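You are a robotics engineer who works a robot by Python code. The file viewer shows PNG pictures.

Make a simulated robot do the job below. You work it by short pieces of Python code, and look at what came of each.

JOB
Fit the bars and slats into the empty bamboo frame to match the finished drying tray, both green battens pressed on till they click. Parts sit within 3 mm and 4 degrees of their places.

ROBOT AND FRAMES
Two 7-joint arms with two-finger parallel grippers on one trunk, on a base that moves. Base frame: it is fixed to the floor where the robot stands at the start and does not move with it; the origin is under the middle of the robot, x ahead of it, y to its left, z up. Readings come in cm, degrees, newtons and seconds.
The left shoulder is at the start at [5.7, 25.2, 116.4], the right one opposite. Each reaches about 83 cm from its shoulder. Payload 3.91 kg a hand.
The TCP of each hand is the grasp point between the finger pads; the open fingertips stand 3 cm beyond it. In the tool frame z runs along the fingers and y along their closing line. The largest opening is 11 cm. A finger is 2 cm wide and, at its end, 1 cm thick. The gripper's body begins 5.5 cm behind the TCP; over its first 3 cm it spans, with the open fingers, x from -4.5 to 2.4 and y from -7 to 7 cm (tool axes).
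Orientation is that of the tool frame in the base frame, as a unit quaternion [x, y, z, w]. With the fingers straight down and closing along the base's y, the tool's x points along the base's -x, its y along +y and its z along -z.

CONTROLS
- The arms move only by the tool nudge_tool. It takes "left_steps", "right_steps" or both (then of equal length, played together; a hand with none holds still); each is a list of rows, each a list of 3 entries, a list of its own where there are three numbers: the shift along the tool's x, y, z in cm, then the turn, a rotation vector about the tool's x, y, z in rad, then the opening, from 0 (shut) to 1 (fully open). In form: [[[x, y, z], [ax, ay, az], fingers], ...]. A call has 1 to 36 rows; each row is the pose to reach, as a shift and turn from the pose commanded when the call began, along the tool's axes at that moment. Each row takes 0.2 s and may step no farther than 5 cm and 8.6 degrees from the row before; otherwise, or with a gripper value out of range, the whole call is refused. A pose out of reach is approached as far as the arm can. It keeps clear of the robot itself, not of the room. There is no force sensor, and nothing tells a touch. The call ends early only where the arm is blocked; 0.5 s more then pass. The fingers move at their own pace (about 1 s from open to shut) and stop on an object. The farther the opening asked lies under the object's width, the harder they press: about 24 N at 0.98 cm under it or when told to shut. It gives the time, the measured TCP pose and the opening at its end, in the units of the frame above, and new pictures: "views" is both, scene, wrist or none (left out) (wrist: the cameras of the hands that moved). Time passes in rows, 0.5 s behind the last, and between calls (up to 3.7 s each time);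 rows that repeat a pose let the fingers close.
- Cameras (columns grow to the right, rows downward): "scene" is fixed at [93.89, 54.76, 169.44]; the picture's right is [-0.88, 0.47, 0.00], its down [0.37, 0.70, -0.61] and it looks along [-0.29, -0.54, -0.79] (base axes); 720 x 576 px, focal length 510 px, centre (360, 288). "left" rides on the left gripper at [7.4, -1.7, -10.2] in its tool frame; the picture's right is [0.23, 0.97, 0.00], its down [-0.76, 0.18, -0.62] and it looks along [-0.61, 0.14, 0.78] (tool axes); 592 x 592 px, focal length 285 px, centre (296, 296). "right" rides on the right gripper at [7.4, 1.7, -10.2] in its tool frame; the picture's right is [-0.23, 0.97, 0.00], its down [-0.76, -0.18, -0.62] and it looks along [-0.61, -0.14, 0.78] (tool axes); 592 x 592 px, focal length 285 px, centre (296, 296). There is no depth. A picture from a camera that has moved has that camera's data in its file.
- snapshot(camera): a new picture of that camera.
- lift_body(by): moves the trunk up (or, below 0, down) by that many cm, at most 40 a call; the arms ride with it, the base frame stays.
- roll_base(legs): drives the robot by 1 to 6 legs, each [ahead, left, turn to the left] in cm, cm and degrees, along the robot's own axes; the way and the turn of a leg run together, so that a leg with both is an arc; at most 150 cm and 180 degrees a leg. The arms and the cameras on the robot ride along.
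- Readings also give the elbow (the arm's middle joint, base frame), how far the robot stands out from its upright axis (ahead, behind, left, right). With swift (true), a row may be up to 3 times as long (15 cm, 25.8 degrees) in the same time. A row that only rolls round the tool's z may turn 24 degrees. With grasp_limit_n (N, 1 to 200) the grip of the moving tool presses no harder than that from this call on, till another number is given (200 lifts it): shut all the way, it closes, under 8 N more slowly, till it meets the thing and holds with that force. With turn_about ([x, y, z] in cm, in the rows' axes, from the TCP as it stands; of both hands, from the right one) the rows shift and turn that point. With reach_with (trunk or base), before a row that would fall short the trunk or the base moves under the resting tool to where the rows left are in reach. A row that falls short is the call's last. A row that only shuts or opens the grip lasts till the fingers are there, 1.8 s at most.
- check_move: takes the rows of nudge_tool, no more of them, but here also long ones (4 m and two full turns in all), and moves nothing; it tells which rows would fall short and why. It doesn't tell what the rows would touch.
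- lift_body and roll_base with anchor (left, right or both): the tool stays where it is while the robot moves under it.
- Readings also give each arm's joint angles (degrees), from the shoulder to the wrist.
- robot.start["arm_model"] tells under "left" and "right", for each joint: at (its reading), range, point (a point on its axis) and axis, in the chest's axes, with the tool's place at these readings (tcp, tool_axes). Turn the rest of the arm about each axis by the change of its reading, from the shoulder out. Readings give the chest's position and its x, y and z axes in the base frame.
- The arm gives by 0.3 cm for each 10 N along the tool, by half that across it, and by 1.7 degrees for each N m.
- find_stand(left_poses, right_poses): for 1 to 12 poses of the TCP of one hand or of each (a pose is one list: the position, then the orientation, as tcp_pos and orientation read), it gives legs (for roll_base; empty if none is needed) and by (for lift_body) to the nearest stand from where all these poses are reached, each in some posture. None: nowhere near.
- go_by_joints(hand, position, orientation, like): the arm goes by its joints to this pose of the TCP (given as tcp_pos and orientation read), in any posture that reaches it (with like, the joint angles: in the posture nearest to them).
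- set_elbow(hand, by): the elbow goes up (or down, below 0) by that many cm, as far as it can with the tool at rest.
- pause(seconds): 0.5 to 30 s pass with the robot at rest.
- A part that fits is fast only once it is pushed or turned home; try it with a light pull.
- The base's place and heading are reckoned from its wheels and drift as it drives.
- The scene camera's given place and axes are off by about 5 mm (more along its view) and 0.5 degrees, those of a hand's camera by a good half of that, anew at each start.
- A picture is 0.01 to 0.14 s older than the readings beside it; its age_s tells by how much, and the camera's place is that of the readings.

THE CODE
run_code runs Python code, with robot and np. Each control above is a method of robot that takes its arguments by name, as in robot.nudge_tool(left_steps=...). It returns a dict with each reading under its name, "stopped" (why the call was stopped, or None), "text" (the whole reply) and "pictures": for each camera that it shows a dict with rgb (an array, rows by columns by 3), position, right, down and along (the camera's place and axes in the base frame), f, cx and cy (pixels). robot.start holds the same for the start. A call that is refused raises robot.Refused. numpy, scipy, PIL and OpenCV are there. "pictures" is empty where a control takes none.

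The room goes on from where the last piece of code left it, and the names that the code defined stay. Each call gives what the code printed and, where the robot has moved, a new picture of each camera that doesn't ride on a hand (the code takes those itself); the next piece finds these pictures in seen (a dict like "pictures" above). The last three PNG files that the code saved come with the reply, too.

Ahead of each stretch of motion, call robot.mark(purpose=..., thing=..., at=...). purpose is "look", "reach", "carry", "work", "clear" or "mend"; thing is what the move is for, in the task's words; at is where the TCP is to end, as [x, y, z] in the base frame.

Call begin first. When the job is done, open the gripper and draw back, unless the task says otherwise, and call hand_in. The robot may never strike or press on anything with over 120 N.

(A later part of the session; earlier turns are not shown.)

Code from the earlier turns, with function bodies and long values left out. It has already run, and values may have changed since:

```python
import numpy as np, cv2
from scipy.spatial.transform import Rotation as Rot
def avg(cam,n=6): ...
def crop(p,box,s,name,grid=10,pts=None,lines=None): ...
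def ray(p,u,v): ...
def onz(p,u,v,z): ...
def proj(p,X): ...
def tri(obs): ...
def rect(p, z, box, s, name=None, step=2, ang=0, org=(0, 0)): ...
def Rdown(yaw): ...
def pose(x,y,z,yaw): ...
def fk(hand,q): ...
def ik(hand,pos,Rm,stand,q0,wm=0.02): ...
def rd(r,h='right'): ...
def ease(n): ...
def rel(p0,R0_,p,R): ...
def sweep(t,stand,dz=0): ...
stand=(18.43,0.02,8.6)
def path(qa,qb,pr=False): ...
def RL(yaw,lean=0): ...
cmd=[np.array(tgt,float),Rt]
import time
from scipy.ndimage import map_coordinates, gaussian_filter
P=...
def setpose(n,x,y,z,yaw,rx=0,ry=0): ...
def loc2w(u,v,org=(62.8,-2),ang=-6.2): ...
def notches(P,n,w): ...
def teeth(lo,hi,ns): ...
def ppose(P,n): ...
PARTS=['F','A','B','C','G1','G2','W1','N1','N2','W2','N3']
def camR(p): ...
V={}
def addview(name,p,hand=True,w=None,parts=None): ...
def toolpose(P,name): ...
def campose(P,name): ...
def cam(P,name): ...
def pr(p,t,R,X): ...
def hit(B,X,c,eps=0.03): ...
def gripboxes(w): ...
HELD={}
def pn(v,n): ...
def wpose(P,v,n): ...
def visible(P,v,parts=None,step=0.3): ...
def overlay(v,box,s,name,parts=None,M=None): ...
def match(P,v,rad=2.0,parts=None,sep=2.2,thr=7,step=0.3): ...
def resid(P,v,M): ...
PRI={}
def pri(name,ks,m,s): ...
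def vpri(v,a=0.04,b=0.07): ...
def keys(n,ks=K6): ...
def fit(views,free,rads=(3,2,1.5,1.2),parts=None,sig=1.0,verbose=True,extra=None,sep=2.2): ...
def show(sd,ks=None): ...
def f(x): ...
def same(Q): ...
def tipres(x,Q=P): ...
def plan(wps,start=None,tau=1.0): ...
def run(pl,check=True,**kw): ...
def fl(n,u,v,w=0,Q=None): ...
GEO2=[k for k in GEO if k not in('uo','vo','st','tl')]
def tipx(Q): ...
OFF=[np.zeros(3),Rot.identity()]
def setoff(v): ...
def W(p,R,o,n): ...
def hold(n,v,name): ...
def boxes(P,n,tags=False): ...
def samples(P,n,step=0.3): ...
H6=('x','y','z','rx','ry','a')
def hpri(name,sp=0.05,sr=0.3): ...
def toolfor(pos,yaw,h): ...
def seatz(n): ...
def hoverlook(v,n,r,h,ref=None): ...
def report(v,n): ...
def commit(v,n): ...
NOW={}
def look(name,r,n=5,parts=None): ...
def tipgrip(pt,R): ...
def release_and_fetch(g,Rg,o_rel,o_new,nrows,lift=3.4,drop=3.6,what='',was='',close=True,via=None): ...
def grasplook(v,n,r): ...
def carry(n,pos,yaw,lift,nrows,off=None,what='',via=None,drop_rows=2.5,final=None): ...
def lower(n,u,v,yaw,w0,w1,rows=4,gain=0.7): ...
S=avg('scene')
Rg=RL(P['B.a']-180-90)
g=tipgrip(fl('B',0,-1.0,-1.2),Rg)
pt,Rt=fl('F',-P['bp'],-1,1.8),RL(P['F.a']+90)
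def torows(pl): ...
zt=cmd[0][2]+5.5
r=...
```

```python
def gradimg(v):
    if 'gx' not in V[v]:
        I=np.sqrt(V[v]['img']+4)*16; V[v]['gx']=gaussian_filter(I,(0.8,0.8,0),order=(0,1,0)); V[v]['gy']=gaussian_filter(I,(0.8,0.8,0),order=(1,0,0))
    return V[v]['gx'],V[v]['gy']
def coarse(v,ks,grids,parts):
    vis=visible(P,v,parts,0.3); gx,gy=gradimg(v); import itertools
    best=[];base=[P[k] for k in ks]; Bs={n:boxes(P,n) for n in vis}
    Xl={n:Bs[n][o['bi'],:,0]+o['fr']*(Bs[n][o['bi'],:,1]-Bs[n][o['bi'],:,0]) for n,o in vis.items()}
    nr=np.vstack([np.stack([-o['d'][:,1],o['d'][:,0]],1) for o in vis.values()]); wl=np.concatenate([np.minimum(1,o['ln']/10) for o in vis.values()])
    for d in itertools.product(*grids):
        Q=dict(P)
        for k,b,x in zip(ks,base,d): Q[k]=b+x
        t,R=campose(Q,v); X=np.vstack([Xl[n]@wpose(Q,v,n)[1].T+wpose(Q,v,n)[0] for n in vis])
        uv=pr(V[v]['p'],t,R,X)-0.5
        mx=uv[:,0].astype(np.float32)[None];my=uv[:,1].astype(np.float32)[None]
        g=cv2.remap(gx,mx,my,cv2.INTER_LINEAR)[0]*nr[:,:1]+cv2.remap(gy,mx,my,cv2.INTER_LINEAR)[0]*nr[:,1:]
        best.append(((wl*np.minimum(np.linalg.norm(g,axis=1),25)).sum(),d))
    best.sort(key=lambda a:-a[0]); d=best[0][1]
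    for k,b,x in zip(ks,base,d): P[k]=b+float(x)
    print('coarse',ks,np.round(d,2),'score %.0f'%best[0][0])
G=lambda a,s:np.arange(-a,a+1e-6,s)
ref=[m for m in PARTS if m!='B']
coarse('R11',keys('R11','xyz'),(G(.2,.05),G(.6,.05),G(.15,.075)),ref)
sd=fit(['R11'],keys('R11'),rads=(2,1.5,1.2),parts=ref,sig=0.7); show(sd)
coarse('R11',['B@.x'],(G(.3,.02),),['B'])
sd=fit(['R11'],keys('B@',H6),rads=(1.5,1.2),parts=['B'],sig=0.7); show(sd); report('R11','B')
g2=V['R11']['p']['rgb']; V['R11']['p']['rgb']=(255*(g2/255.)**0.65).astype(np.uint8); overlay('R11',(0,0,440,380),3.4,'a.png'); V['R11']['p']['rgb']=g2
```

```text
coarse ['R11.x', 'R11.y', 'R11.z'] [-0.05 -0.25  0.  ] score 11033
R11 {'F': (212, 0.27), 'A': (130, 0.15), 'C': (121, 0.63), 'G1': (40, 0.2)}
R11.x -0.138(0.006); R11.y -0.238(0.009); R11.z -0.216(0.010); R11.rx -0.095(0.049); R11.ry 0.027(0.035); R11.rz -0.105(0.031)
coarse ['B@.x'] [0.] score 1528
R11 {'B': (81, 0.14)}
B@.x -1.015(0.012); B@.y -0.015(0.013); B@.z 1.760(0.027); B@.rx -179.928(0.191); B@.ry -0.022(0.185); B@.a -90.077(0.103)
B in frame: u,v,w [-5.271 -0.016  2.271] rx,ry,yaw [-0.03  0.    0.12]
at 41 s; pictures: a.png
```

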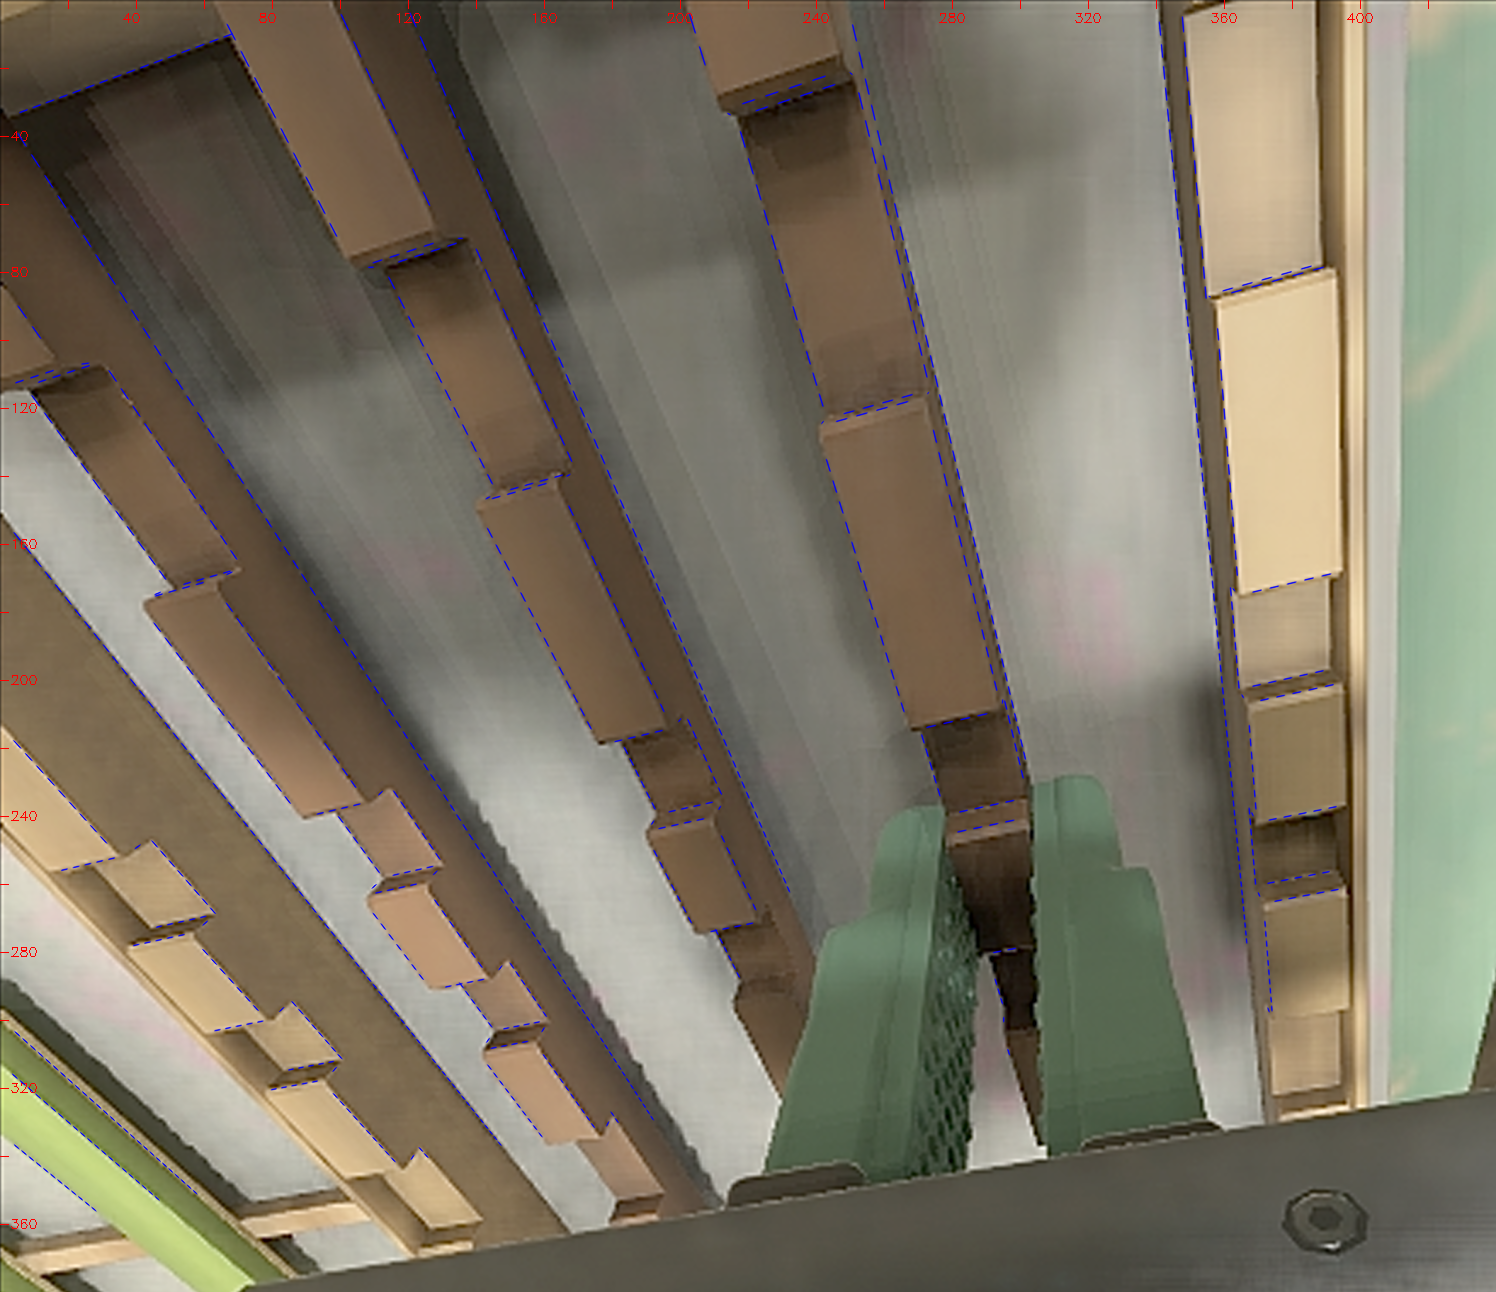

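```python
def hoverlook(v,n,r,h,ref=None):
    look(v,r); HELD[(v,n)]=h
    ref=ref or [m for m in PARTS if m!=n]
    t,_=toolpose(P,v); d=cmd[0]+OFF[0]-t
    for k,x in zip('xyz',d): P[v+'.'+k]=float(x)
    coarse(v,keys(v,'xyz'),(G(.3,.05),G(.3,.05),G(.2,.1)),ref)
    vpri(v,0.12,0.08)
    sd=fit([v],keys(v),rads=(2,1.5,1.2),parts=ref,sig=0.7); show(sd); setoff(v)
    sd=fit([v],keys(h,H6),rads=(2,1.2),parts=[n],sig=0.7); show(sd)
    return report(v,n)
setoff('R11')
r=lower('B',-P['bp']-0.02,0,P['F.a'],P['bh']+0.2,seatz('B')-0.04)
hoverlook('R12','B',r,'B@')
S=avg('scene'); crop(S,(280,200,460,380),6,'b.png')
```

```text
offset [-0.027 -0.098  0.007] [-0.09  0.08  0.21]
rows 7 step 0.5/0.0 stopped None | pos [57.65 -2.09 89.46] err [0.04 0.07 0.09] rot err [-0.02 -0.07  0.06] w 1.12 q [109.4, 27.4, -99.8, 118.3, -99.4, 81.6, -163.5] t 42.7
R12 cam-derived tool err [ 0.002 -0.105  0.153] [-0.08 -0.12  0.32]
coarse ['R12.x', 'R12.y', 'R12.z'] [-0.05 -0.    0.  ] score 8049
R12 {'F': (166, 0.17), 'A': (111, 0.12), 'C': (114, 0.24), 'G1': (1, 0.94)}
R12.x -0.070(0.005); R12.y 0.012(0.009); R12.z -0.153(0.009); R12.rx 0.001(0.058); R12.ry -0.110(0.040); R12.rz -0.123(0.034)
offset [-0.068 -0.093 -0.   ] [-0.08 -0.23  0.2 ]
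R12 {'B': (83, 0.16)}
B@.x -1.019(0.011); B@.y -0.013(0.014); B@.z 1.753(0.027); B@.rx -179.939(0.188); B@.ry -0.048(0.180); B@.a -90.111(0.103)
B in frame: u,v,w [-5.266  0.005 -0.079] rx,ry,yaw [ 0.03 -0.28  0.06]
at 43 s; pictures: scene, b.png
```

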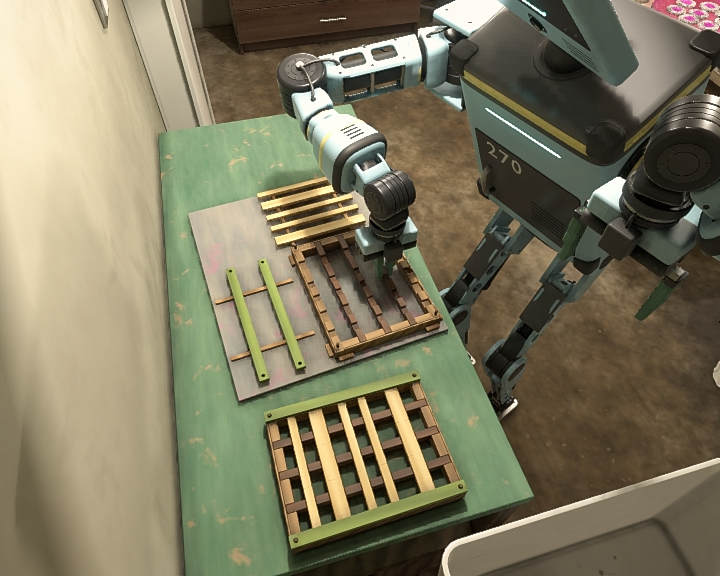

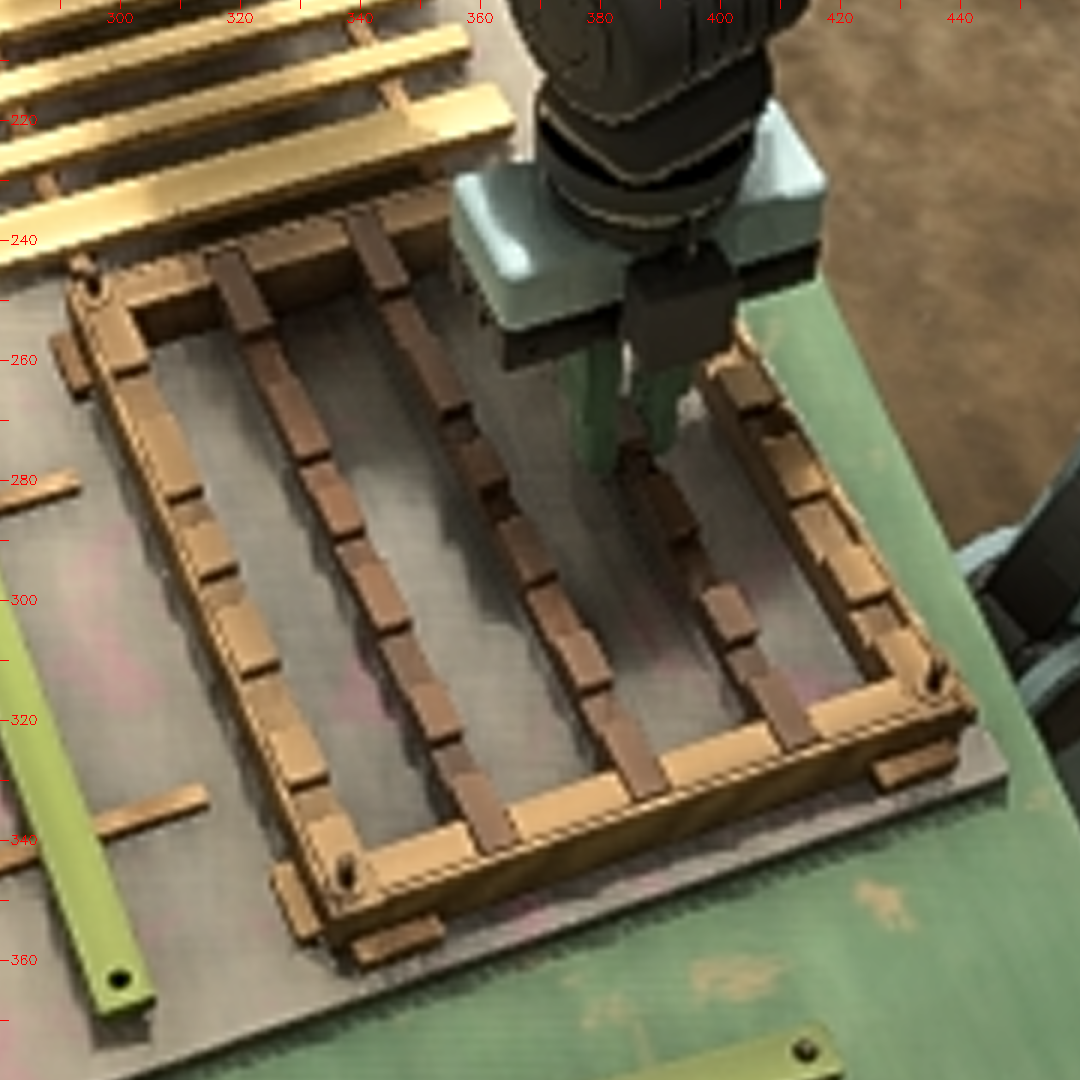

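```python
commit('R12','B')
def grasplook(v,n,r,ref=None):
    look(v,r); ref=ref or [m for m in PARTS if m!=n]
    t,_=toolpose(P,v); d=cmd[0]+OFF[0]-t
    for k,x in zip('xyz',d): P[v+'.'+k]=float(x)
    coarse(v,keys(v,'xyz'),(G(.3,.05),G(.3,.05),G(.2,.1)),ref); vpri(v,0.12,0.08)
    sd=fit([v],keys(v),rads=(2,1.5,1.2),parts=ref,sig=0.7); show(sd); setoff(v)
    h=n+'@'; hold(n,v,h); hpri(h,0.04,0.2)
    P[h+'.y']=-0.02
    coarse(v,[h+'.x',h+'.y'],(G(.3,.03),G(.12,.03)),[n])
    sd=fit([v],keys(h,H6),rads=(2,1.2),parts=[n],sig=0.7); show(sd)
LEAN=12
def slatgrip(n):
    Rg=RL(P[n+'.a'],LEAN); return tipgrip(fl(n,-2.7,0,-0.9),Rg),Rg
for n in ('W1','N3'):
    g,Rg=slatgrip(n); print(n,g,ik('right',g,Rg.as_matrix(),stand,np.array([110,50,-100,115,-95,80,-100.]))[:2])
g,Rg=slatgrip('W1')
Off0=(np.array([-0.0,-0.1,-0.02]),Rot.from_rotvec(np.radians([-0.08,-0.05,0.15])))
now=cmd[0]+OFF[0]
r=release_and_fetch(g,Rg,2.2,3.4,12,lift=3.6,drop=4.6,what='wide slat',close=False)
look('R13',r)
t,_=toolpose(P,'R13'); d=cmd[0]+OFF[0]-t
for k,x in zip('xyz',d): P['R13.'+k]=float(x)
coarse('R13',keys('R13','xyz'),(G(.3,.05),G(.3,.05),G(.2,.1)),PARTS); vpri('R13',0.12,0.08)
sd=fit(['R13'],keys('R13'),rads=(2,1.5,1.2),sig=0.7); show(sd); setoff('R13')
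overlay('R13',(0,0,592,400),2.6,'a.png')
```

```text
W1 [ 61.71485281 -19.84583723  88.63237208] (array([ 104.91402273,   57.35126511,  -95.52942256,  115.59106615,  -88.71397721,   83.7787889 , -107.79816771]), np.float64(0.00011299075389573601))
N3 [ 60.10920634 -35.59881798  88.62947757] (array([  90.82877328,   80.42501081,  -81.09904909,  115.29583228,  -90.38162954,   86.80545254, -131.19200945]), np.float64(0.0001585053739952919))
rows 21 step 1.5/7.4 stopped None | pos [ 61.78 -19.81  88.44] err [-0.   -0.06 -0.19] rot err [0.   0.18 0.06] w 3.35 q [108.2, 56.3, -100.2, 115.3, -87.2, 81.4, -107.4] t 47.6
R13 cam-derived tool err [-0.034 -0.114 -0.111] [-0.06  0.14  0.12]
coarse ['R13.x', 'R13.y', 'R13.z'] [ 0.05 -0.15 -0.1 ] score 13176
R13 {'F': (26, 0.64), 'B': (53, 0.34), 'C': (66, 0.34), 'W1': (25, 0.39), 'N1': (71, 0.35), 'N2': (99, 0.23), 'W2': (89, 0.18), 'N3': (46, 0.39)}
R13.x 0.010(0.006); R13.y -0.121(0.005); R13.z 0.016(0.007); R13.rx -0.020(0.031); R13.ry 0.038(0.057); R13.rz -0.005(0.033)
offset [-0.023 -0.234 -0.095] [-0.08  0.18  0.12]
at 48 s; pictures: scene, a.png
```

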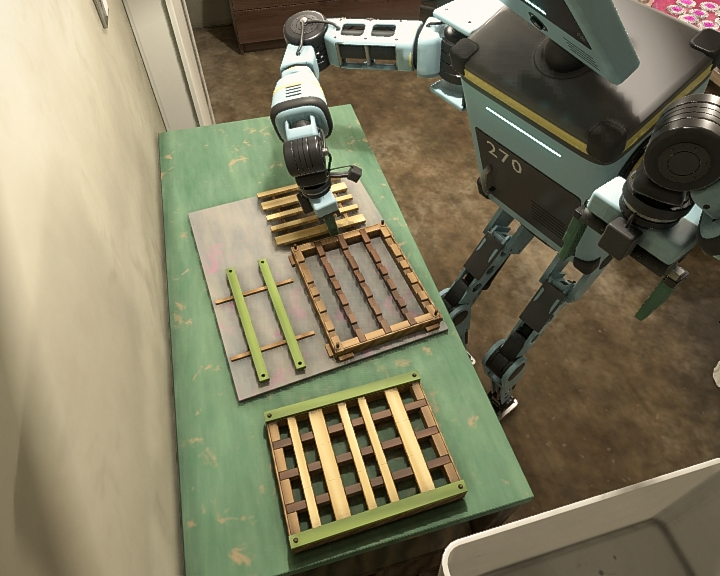

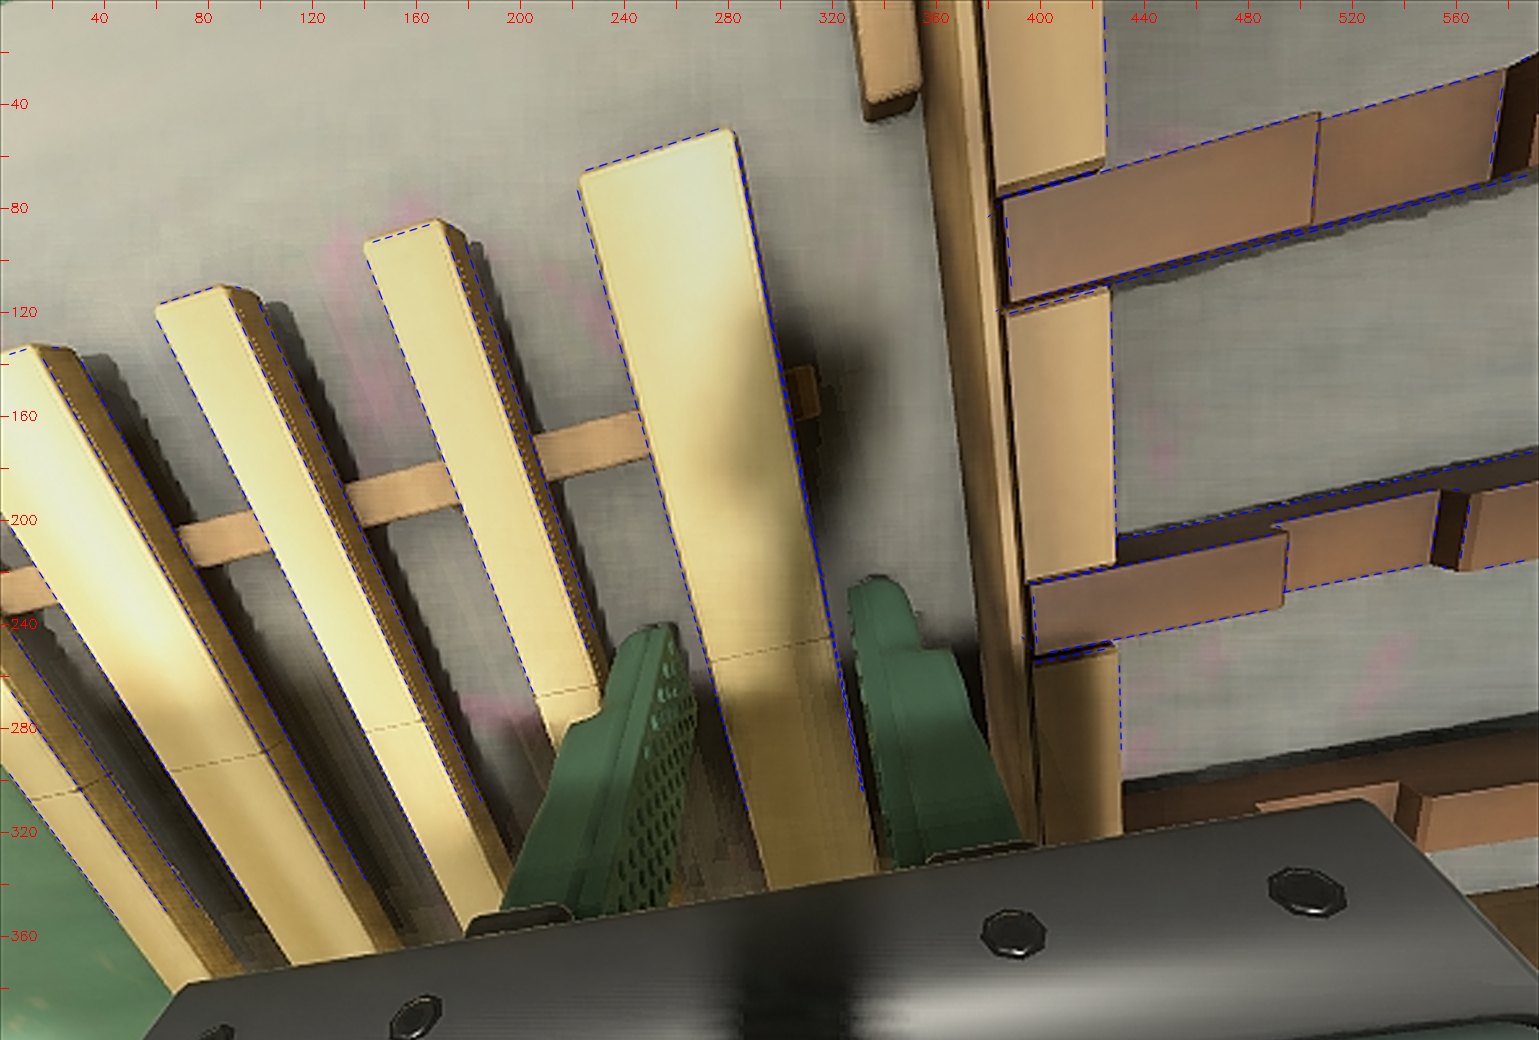

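```python
t0=time.time()
for v in V:
    if v not in('R0','S0'): vpri(v,0.1,0.08)
for q in ('As','Bs','Cs'):
    for k,s in zip(('x','y','z','a'),(0.1,0.1,0.05,0.3)): PRI[q+'.'+k]=(P[q+'.'+k],s)
PRI['st']=(0.7,0.05)
views=['R1','R2','R3','R5','R8','R11','R12','R13','S0']
def flush(Q): return [(Q[q+'.z']-Q['F.z']-Q['bh']+Q['db'])/0.02 for q in('As','Bs','Cs')]
free=keys('m')+sum([keys(v) for v in views],[])+GEO2+['st','ch','tip.z','tip.d','tip.w']+[k for n in PARTS+['As','Bs','Cs'] for k in keys(n,('x','y','z','a'))]+[k for h in('A@','B@','C@') for k in keys(h,H6)]
sd=fit(views,free,rads=(1.5,),extra=lambda Q:same(Q)+tipx(Q)+flush(Q)); show(sd,keys('m')+GEO2+['st','ch','tip.z','tip.d','tip.w']+[k for n in ['F','W1','N1','N2','W2','N3','G1','G2'] for k in keys(n,('x','y','z','a'))])
for n in 'ABC': report('R13',n)
setoff('R13'); print(time.time()-t0)
overlay('R13',(0,0,592,400),2.6,'a.png')
```

```text
R1 {'F': (376, 0.15), 'A': (112, 0.17), 'B': (106, 0.18), 'G1': (104, 0.19), 'G2': (34, 0.43), 'W1': (142, 0.18), 'N1': (85, 0.18), 'N2': (71, 0.12), 'W2': (74, 0.1), 'N3': (71, 0.08)}
R2 {'F': (400, 0.08), 'A': (159, 0.15), 'B': (156, 0.19), 'C': (153, 0.17), 'G1': (147, 0.22), 'G2': (179, 0.18)}
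R3 {'F': (79, 0.11), 'A': (88, 0.16), 'B': (149, 0.2), 'C': (122, 0.1), 'G1': (38, 0.14), 'G2': (136, 0.14)}
R5 {'F': (184, 0.1), 'A': (84, 0.12), 'B': (32, 0.04), 'G1': (120, 0.1)}
R8 {'F': (255, 0.1), 'A': (136, 0.13), 'C': (75, 0.1)}
R11 {'F': (212, 0.1), 'A': (132, 0.08), 'B': (80, 0.16), 'C': (125, 0.08), 'G1': (40, 0.06)}
R12 {'F': (166, 0.09), 'A': (111, 0.09), 'B': (84, 0.18), 'C': (116, 0.1), 'G1': (5, 0.21)}
R13 {'F': (28, 0.25), 'B': (53, 0.14), 'C': (67, 0.16), 'W1': (36, 0.41), 'N1': (71, 0.22), 'N2': (102, 0.08), 'W2': (100, 0.11), 'N3': (52, 0.14)}
S0 {'F': (352, 0.1), 'A': (73, 0.1), 'B': (124, 0.14), 'C': (202, 0.15), 'G1': (273, 0.1), 'G2': (273, 0.08), 'W1': (71, 0.06), 'N1': (68, 0.07), 'N2': (81, 0.09), 'W2': (103, 0.12), 'N3': (116, 0.12)}
m.x -0.289(0.029); m.y 0.015(0.018); m.z 0.149(0.043); m.rx 0.119(0.043); m.ry 0.192(0.051); m.rz -0.166(0.076); ui 9.222(0.020); vi 12.229(0.026); H 2.561(0.011); ds 0.692(0.011); db 1.767(0.022); bp 5.209(0.018); bnw 1.339(0.022); s0 9.702(0.026); s1 5.490(0.018); s2 0.795(0.012); s3 -2.820(0.013); s4 -8.326(0.022); nn 1.546(0.012); nw 2.546(0.022); bl 13.523(0.034); bw 1.196(0.005); bh 1.765(0.012); bds 0.699(0.008); bnn 1.540(0.011); bnw2 2.547(0.015); sl 10.468(0.040); sn 1.315(0.009); sw 2.323(0.013); tw 1.781(0.008); tt 0.680(0.011); st 0.768(0.012); ch 0.107(0.012); tip.z 3.003(0.053); tip.d 0.077(0.018); tip.w 0.973(0.010); F.x 62.918(0.031); F.y -1.754(0.033); F.z 87.670(0.030); F.a -5.951(0.080); W1.x 63.839(0.048); W1.y -20.002(0.045); W1.z 86.631(0.060); W1.a -5.966(0.128); N1.x 63.430(0.052); N1.y -23.975(0.053); N1.z 86.633(0.062); N1.a -5.990(0.131); N2.x 63.043(0.055); N2.y -27.658(0.060); N2.z 86.629(0.062); N2.a -5.949(0.129); W2.x 62.609(0.061); W2.y -31.742(0.070); W2.z 86.628(0.062); W2.a -5.930(0.138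); N3.x 62.188(0.126); N3.y -35.719(0.080); N3.z 86.635(0.062); N3.a -5.848(0.179); G1.x 80.464(0.049); G1.y -3.088(0.152); G1.z 86.662(0.036); G1.a -5.956(0.096); G2.x 87.351(0.063); G2.y -3.846(0.206); G2.z 86.660(0.039); G2.a -5.972(0.100)
A in frame: u,v,w [5.198 0.042 0.01 ] rx,ry,yaw [0.   0.   0.07]
B in frame: u,v,w [-5.243 -0.02  -0.009] rx,ry,yaw [0.   0.   0.06]
C in frame: u,v,w [-0.054 -0.026 -0.002] rx,ry,yaw [0.   0.   0.03]
offset [ 0.031 -0.168 -0.078] [-0.08  0.16  0.13]
14.684871912002563
at 48 s; pictures: a.png
```

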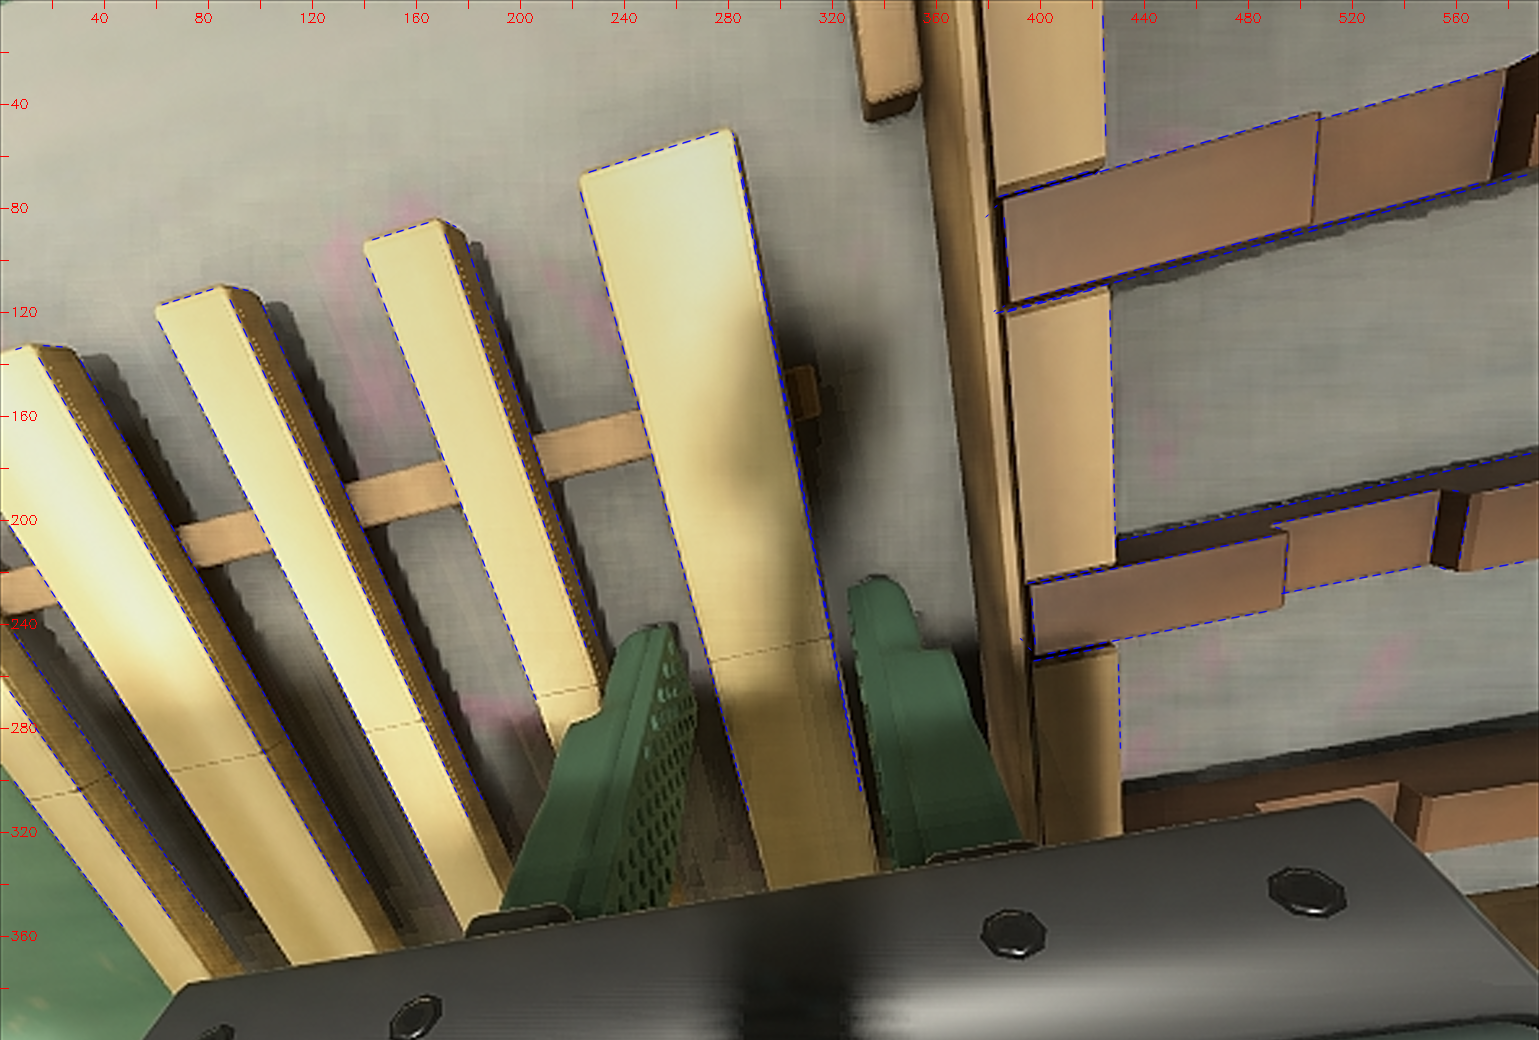

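```python
g,Rg=slatgrip('W1'); w=W(g,Rg,0,1); print(w[0]-cmd[0])
r=run([(w[0],w[1],3.4),(w[0],w[1],0.0),(w[0],w[1],0.0)])
grasplook('R14','W1',r)
overlay('R14',(100,0,492,360),3,'a.png')
```

```text
[-0.04892382  0.13623437  0.06169567]
rows 3 step 0.2/0.4 stopped None | pos [ 61.69 -19.77  88.65] err [-0.04 -0.15 -0.04] rot err [ 0.09 -0.12  0.19] w 2.29 q [108.3, 56.5, -100.0, 115.9, -87.8, 81.1, -107.0] t 48.5
R14 cam-derived tool err [ 0.084 -0.155  0.026] [ 0.15 -0.12  0.3 ]
coarse ['R14.x', 'R14.y', 'R14.z'] [ 0.1  -0.05  0.  ] score 11449
R14 {'F': (22, 0.14), 'B': (33, 0.19), 'C': (66, 0.11), 'N1': (79, 0.2), 'N2': (111, 0.09), 'W2': (102, 0.11), 'N3': (53, 0.19)}
R14.x 0.011(0.005); R14.y -0.055(0.004); R14.z -0.075(0.006); R14.rx -0.018(0.027); R14.ry 0.009(0.050); R14.rz -0.080(0.027)
offset [ 0.095 -0.21  -0.049] [ 0.13 -0.11  0.22]
W1@ [-2.386, 0.023, 1.561, 179.779, 11.746, -179.907]
coarse ['W1@.x', 'W1@.y'] [-0.   -0.03] score 1828
R14 {'W1': (36, 0.22)}
W1@.x -2.392(0.014); W1@.y -0.027(0.019); W1@.z 1.563(0.039); W1@.rx 179.789(0.200); W1@.ry 11.762(0.196); W1@.a -179.942(0.146)
at 49 s; pictures: scene, a.png
```

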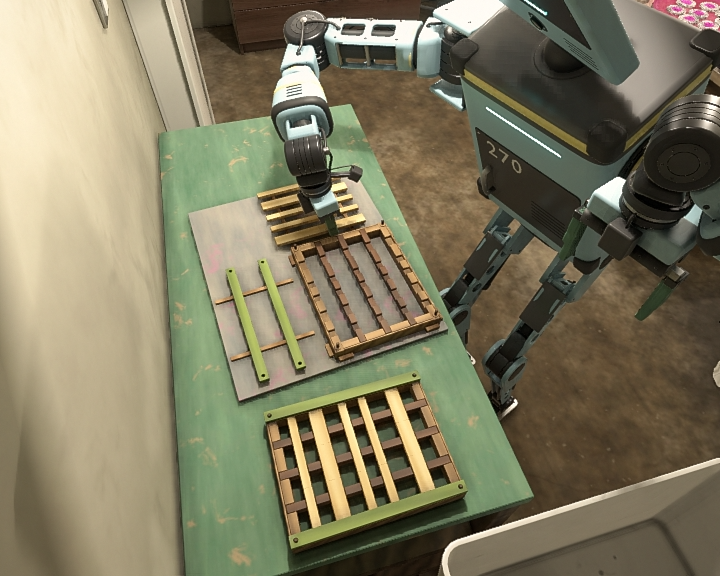

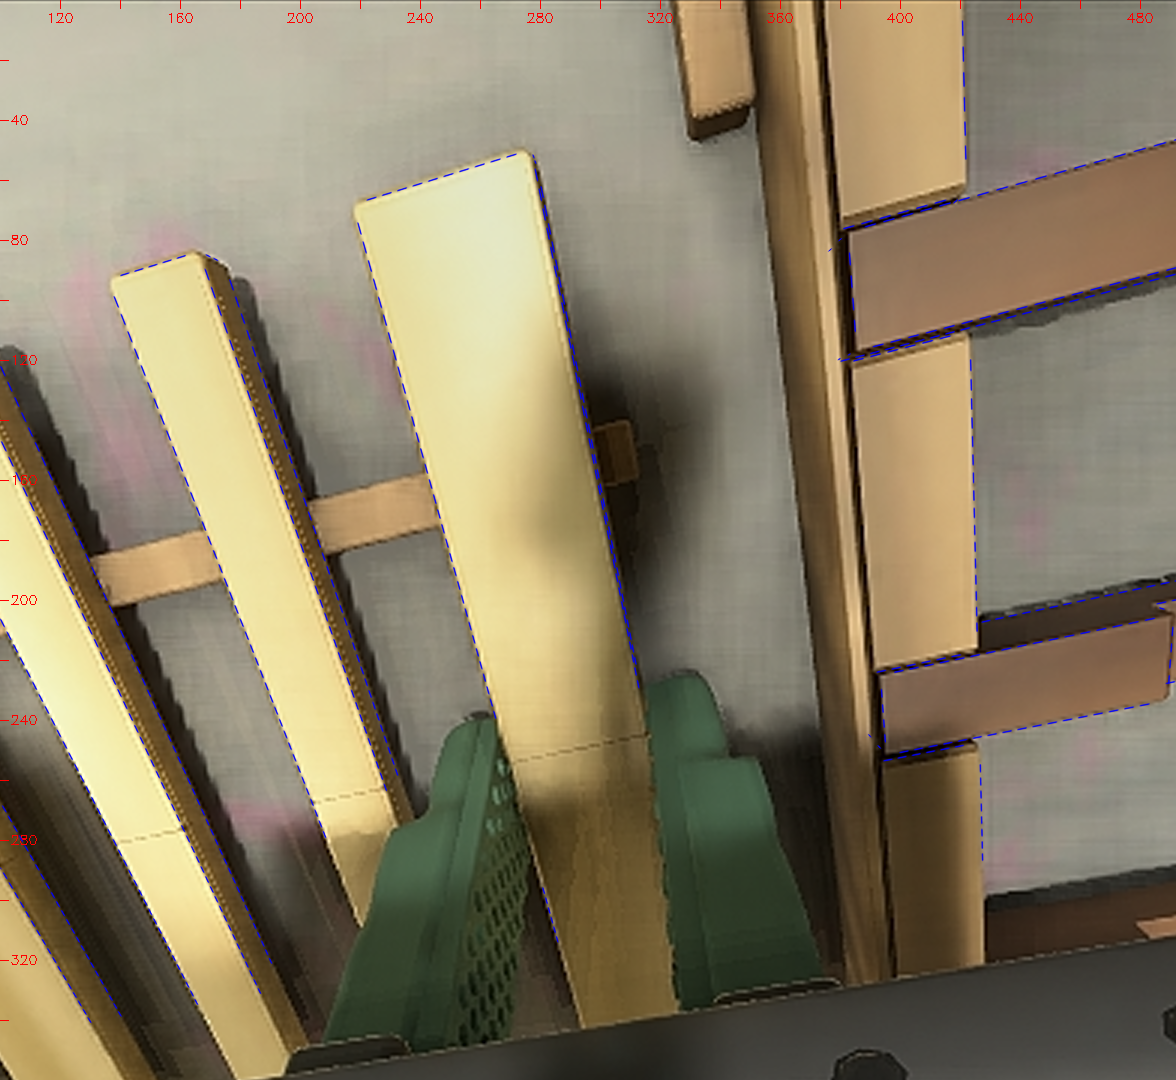

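```python
OFFF=((0.0,-0.12,-0.03),(-0.05,0.0,0.15))
r=carry('W1',fl('F',0,P['s1'],1.35),P['F.a'],5.0,7,off=OFFF,what='wide slat to its notches',final=1.25)
hoverlook('R15','W1',r,'W1@'); print('target v',P['s1'])
overlay('R15',(0,0,592,400),2.6,'a.png')
```

```text
rows 15 step 3.2/0.0 stopped None | pos [61.41  4.07 91.07] err [-0.07  0.02  0.  ] rot err [-0.07 -0.02  0.14] w 2.29 q [109.0, 17.7, -95.8, 96.2, -83.5, 82.4, -88.0] t 51.8
R15 cam-derived tool err [ 0.062 -0.074  0.063] [-0.04  0.08  0.09]
coarse ['R15.x', 'R15.y', 'R15.z'] [-0.05  0.05  0.  ] score 13745
R15 {'F': (247, 0.08), 'B': (159, 0.13), 'C': (119, 0.15)}
R15.x -0.108(0.005); R15.y -0.027(0.007); R15.z -0.077(0.010); R15.rx 0.049(0.039); R15.ry -0.031(0.055); R15.rz 0.071(0.015)
offset [-0.046 -0.101 -0.013] [0.01 0.05 0.16]
R15 {'W1': (34, 0.17)}
W1@.x -2.398(0.014); W1@.y -0.027(0.019); W1@.z 1.562(0.039); W1@.rx 179.787(0.200); W1@.ry 11.758(0.197); W1@.a -179.944(0.142)
W1 in frame: u,v,w [-0.043  5.507  1.364] rx,ry,yaw [0.05 0.06 0.02]
target v 5.490282660567837
at 52 s; pictures: scene, a.png
```

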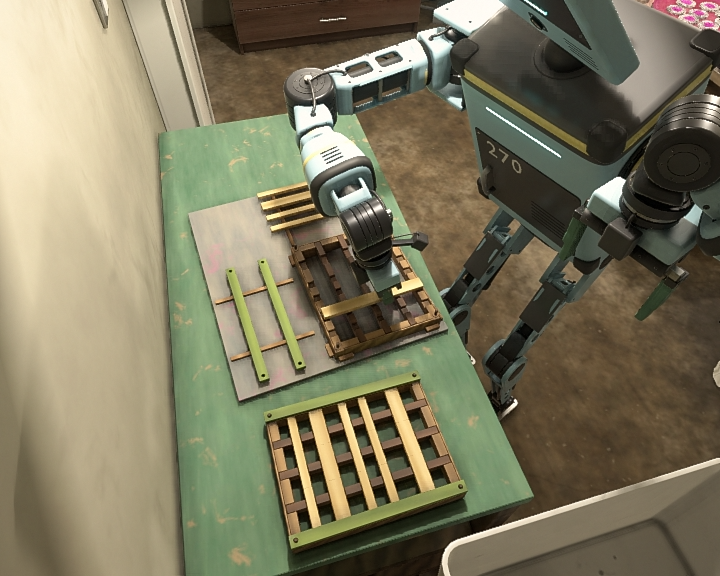

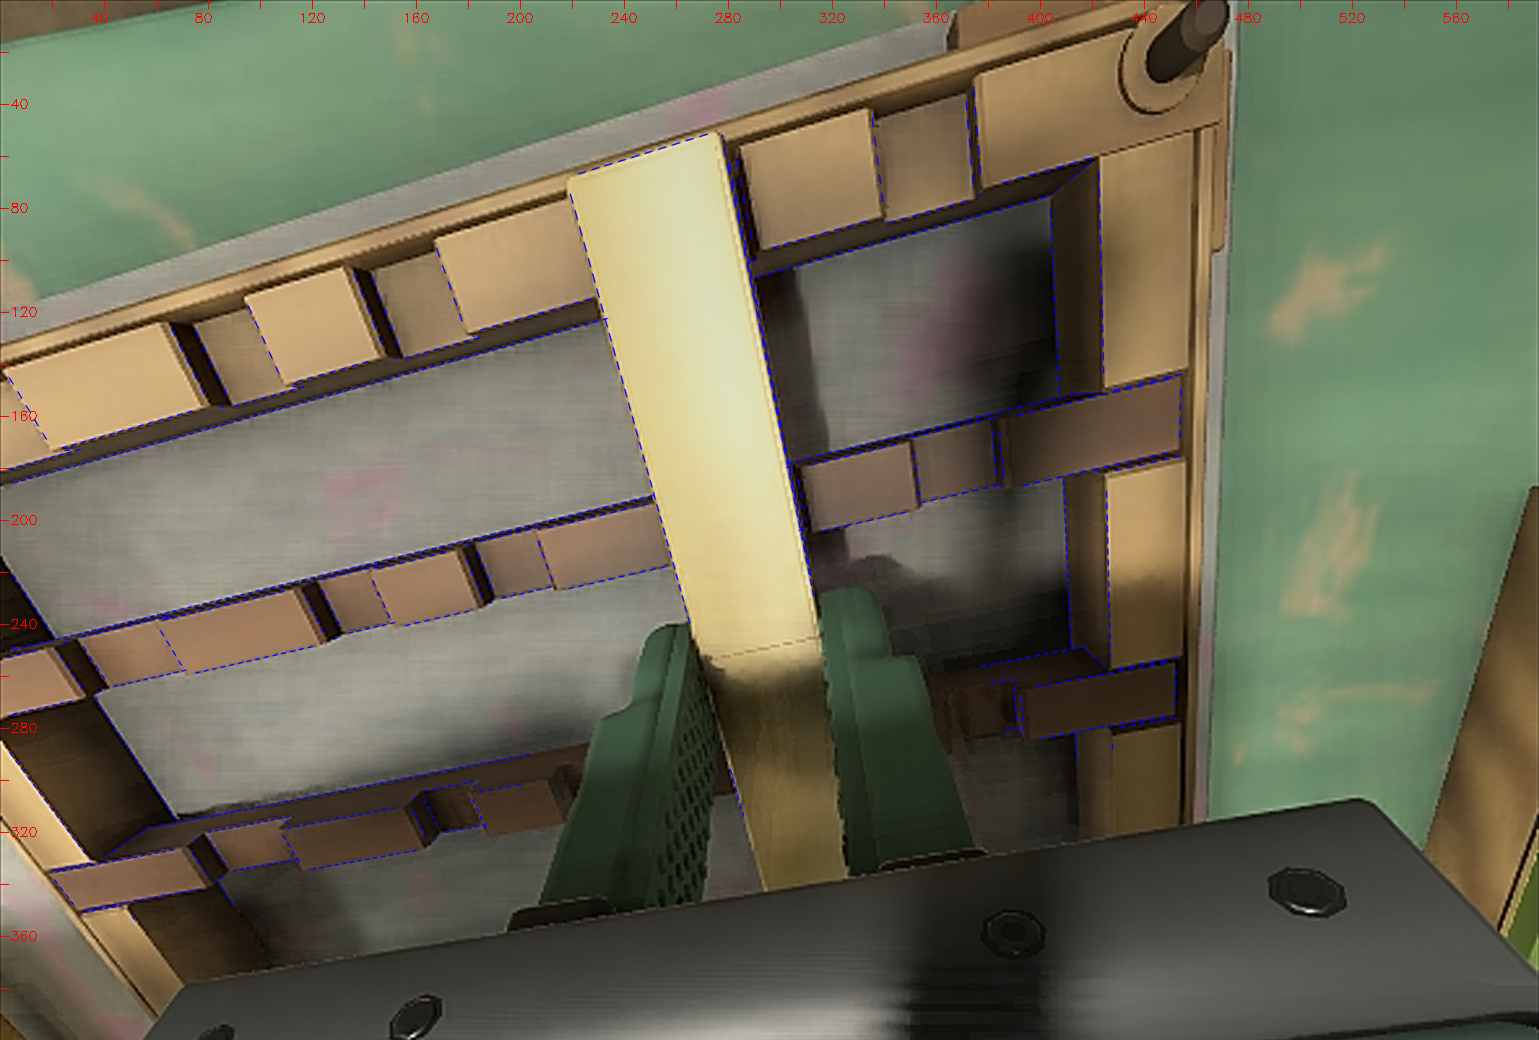

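```python
r=lower('W1',0,P['s1'],P['F.a'],1.0,0.03,rows=3)
hoverlook('R16','W1',r,'W1@')
overlay('R16',(100,0,492,360),3,'a.png')
S=avg('scene'); crop(S,(280,200,460,380),6,'b.png')
```

```text
rows 6 step 0.3/0.0 stopped None | pos [61.53  4.05 89.85] err [0.01 0.02 0.12] rot err [-0.05  0.02  0.04] w 2.29 q [107.9, 17.5, -96.5, 95.5, -84.6, 81.6, -88.4] t 53.2
R16 cam-derived tool err [ 0.104 -0.21   0.144] [0.06 0.05 0.03]
coarse ['R16.x', 'R16.y', 'R16.z'] [ 0.05 -0.    0.1 ] score 11685
R16 {'F': (217, 0.08), 'B': (152, 0.16), 'C': (129, 0.15)}
R16.x -0.125(0.004); R16.y 0.122(0.006); R16.z -0.025(0.008); R16.rx -0.044(0.037); R16.ry -0.032(0.054); R16.rz 0.111(0.015)
offset [-0.02  -0.087  0.118] [0.01 0.02 0.14]
R16 {'W1': (29, 0.2)}
W1@.x -2.395(0.013); W1@.y 0.017(0.022); W1@.z 1.567(0.038); W1@.rx 179.776(0.199); W1@.ry 11.748(0.194); W1@.a -180.385(0.158)
W1 in frame: u,v,w [0.021 5.55  0.159] rx,ry,yaw [ 0.1  -0.01  0.42]
at 53 s; pictures: scene, a.png, b.png
```

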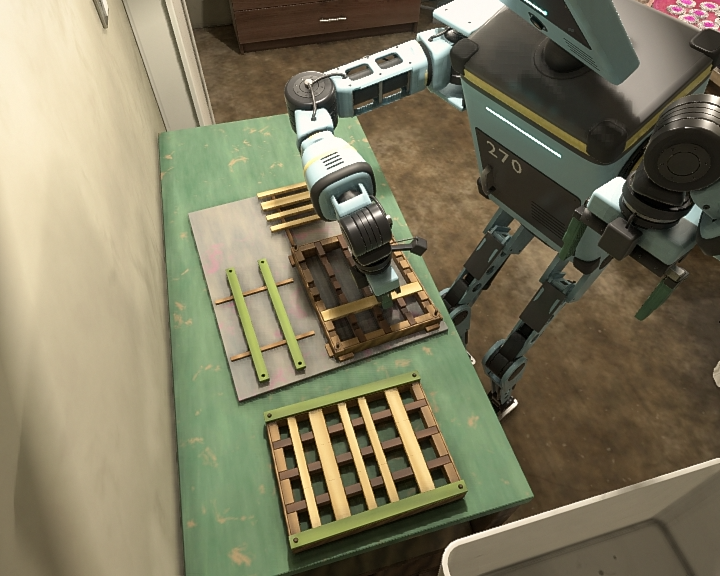

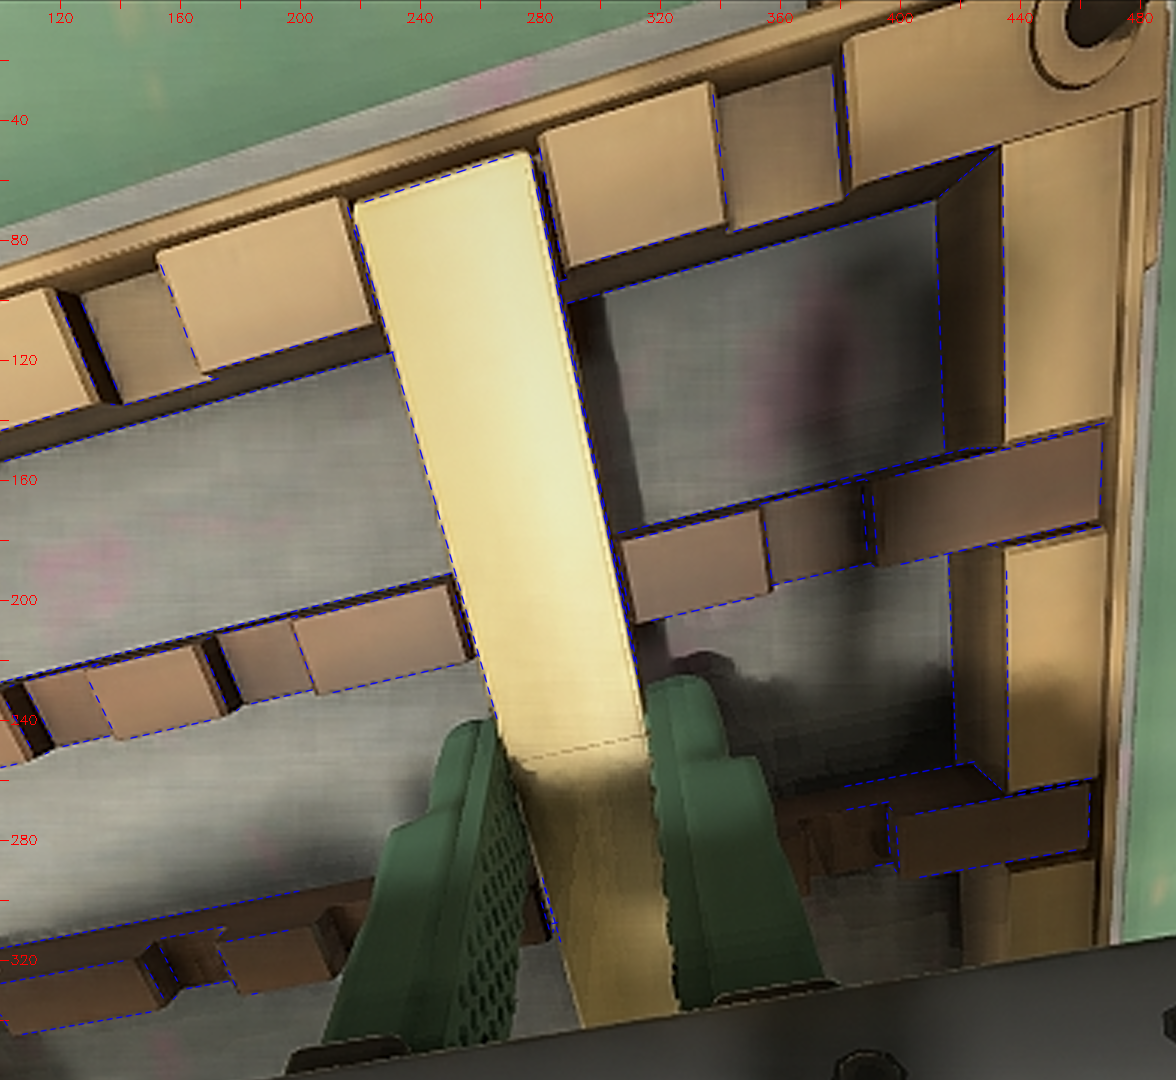

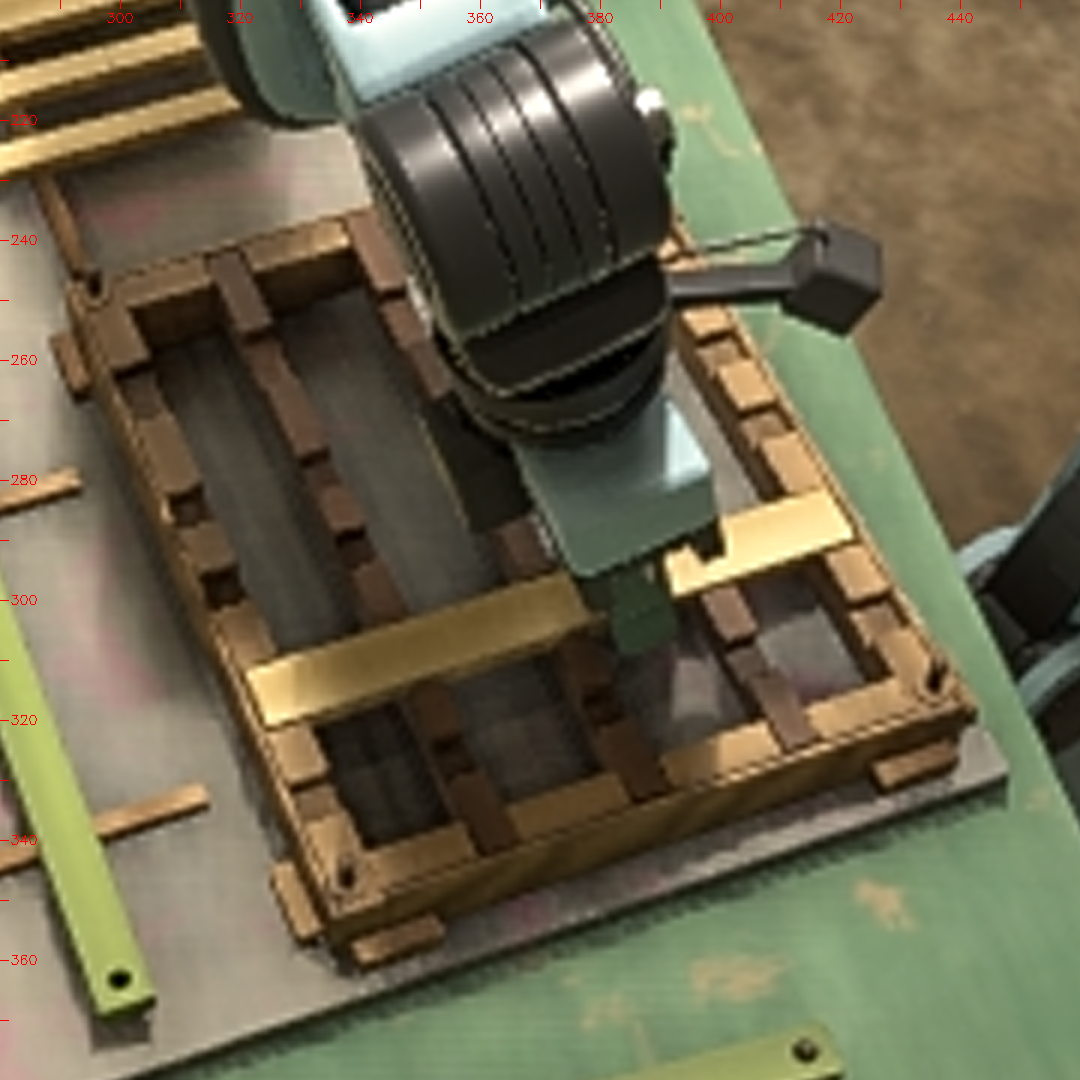

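```python
setpose('W1s',*fl('F',0.02,5.5,0.15),P['F.a']); NOW['W1']='W1s'
OFFS=((0.03,-0.17,-0.06),(-0.03,0.05,0.15))
def fetch_slat(n,o_rel,o_new,nrows,v,what):
    g,Rg=slatgrip(n)
    now=cmd[0].copy(); Rn=cmd[1]
    OFF[0]=np.array(OFFS[0]); OFF[1]=Rot.from_rotvec(np.radians(OFFS[1]))
    now[2]+=0.1
    pl0=[(now,Rn,o_rel),(now,Rn,o_rel)]
    pl=plan([(now+[0,0,3.3],Rn,o_rel,2),W(g+[0,0,4.2],Rg,o_new,nrows),W(g,Rg,o_new,3)],start=pl0[-1],tau=0.8)
    full=pl0+pl+[(pl[-1][0],pl[-1][1],o_new),(pl[-1][0],pl[-1][1],0.0)]
    robot.mark(purpose='reach',thing=what,at=list(map(float,g)))
    r=run(full); grasplook(v,n,r); return r
r=fetch_slat('N1',3.0,2.3,8,'R17','narrow slat')
overlay('R17',(0,0,592,400),2.2,'a.png')
```

```text
rows 19 step 3.4/0.0 stopped None | pos [ 61.36 -23.55  88.59] err [ 0.03  0.04 -0.09] rot err [-0.33 -0.09  0.06] w 1.31 q [108.5, 62.7, -100.1, 117.4, -88.2, 82.3, -111.3] t 57.4
R17 cam-derived tool err [ 0.106 -0.129 -0.036] [-0.36 -0.13  0.21]
coarse ['R17.x', 'R17.y', 'R17.z'] [0.05 0.05 0.  ] score 8702
R17 {'F': (23, 0.1), 'B': (9, 0.11), 'C': (21, 0.11), 'N2': (81, 0.2), 'W2': (114, 0.11), 'N3': (101, 0.2)}
R17.x -0.026(0.005); R17.y 0.010(0.005); R17.z -0.075(0.005); R17.rx -0.041(0.035); R17.ry 0.017(0.052); R17.rz -0.048(0.026)
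offset [ 0.08  -0.119 -0.111] [-0.4  -0.11  0.16]
N1@ [-2.394, -0.044, 1.476, -179.646, 11.798, -179.992]
coarse ['N1@.x', 'N1@.y'] [-0.    0.03] score 1441
R17 {'N1': (34, 0.18)}
N1@.x -2.402(0.015); N1@.y -0.001(0.022); N1@.z 1.473(0.039); N1@.rx -179.634(0.200); N1@.ry 11.784(0.197); N1@.a -179.989(0.165)
at 57 s; pictures: scene, a.png
```

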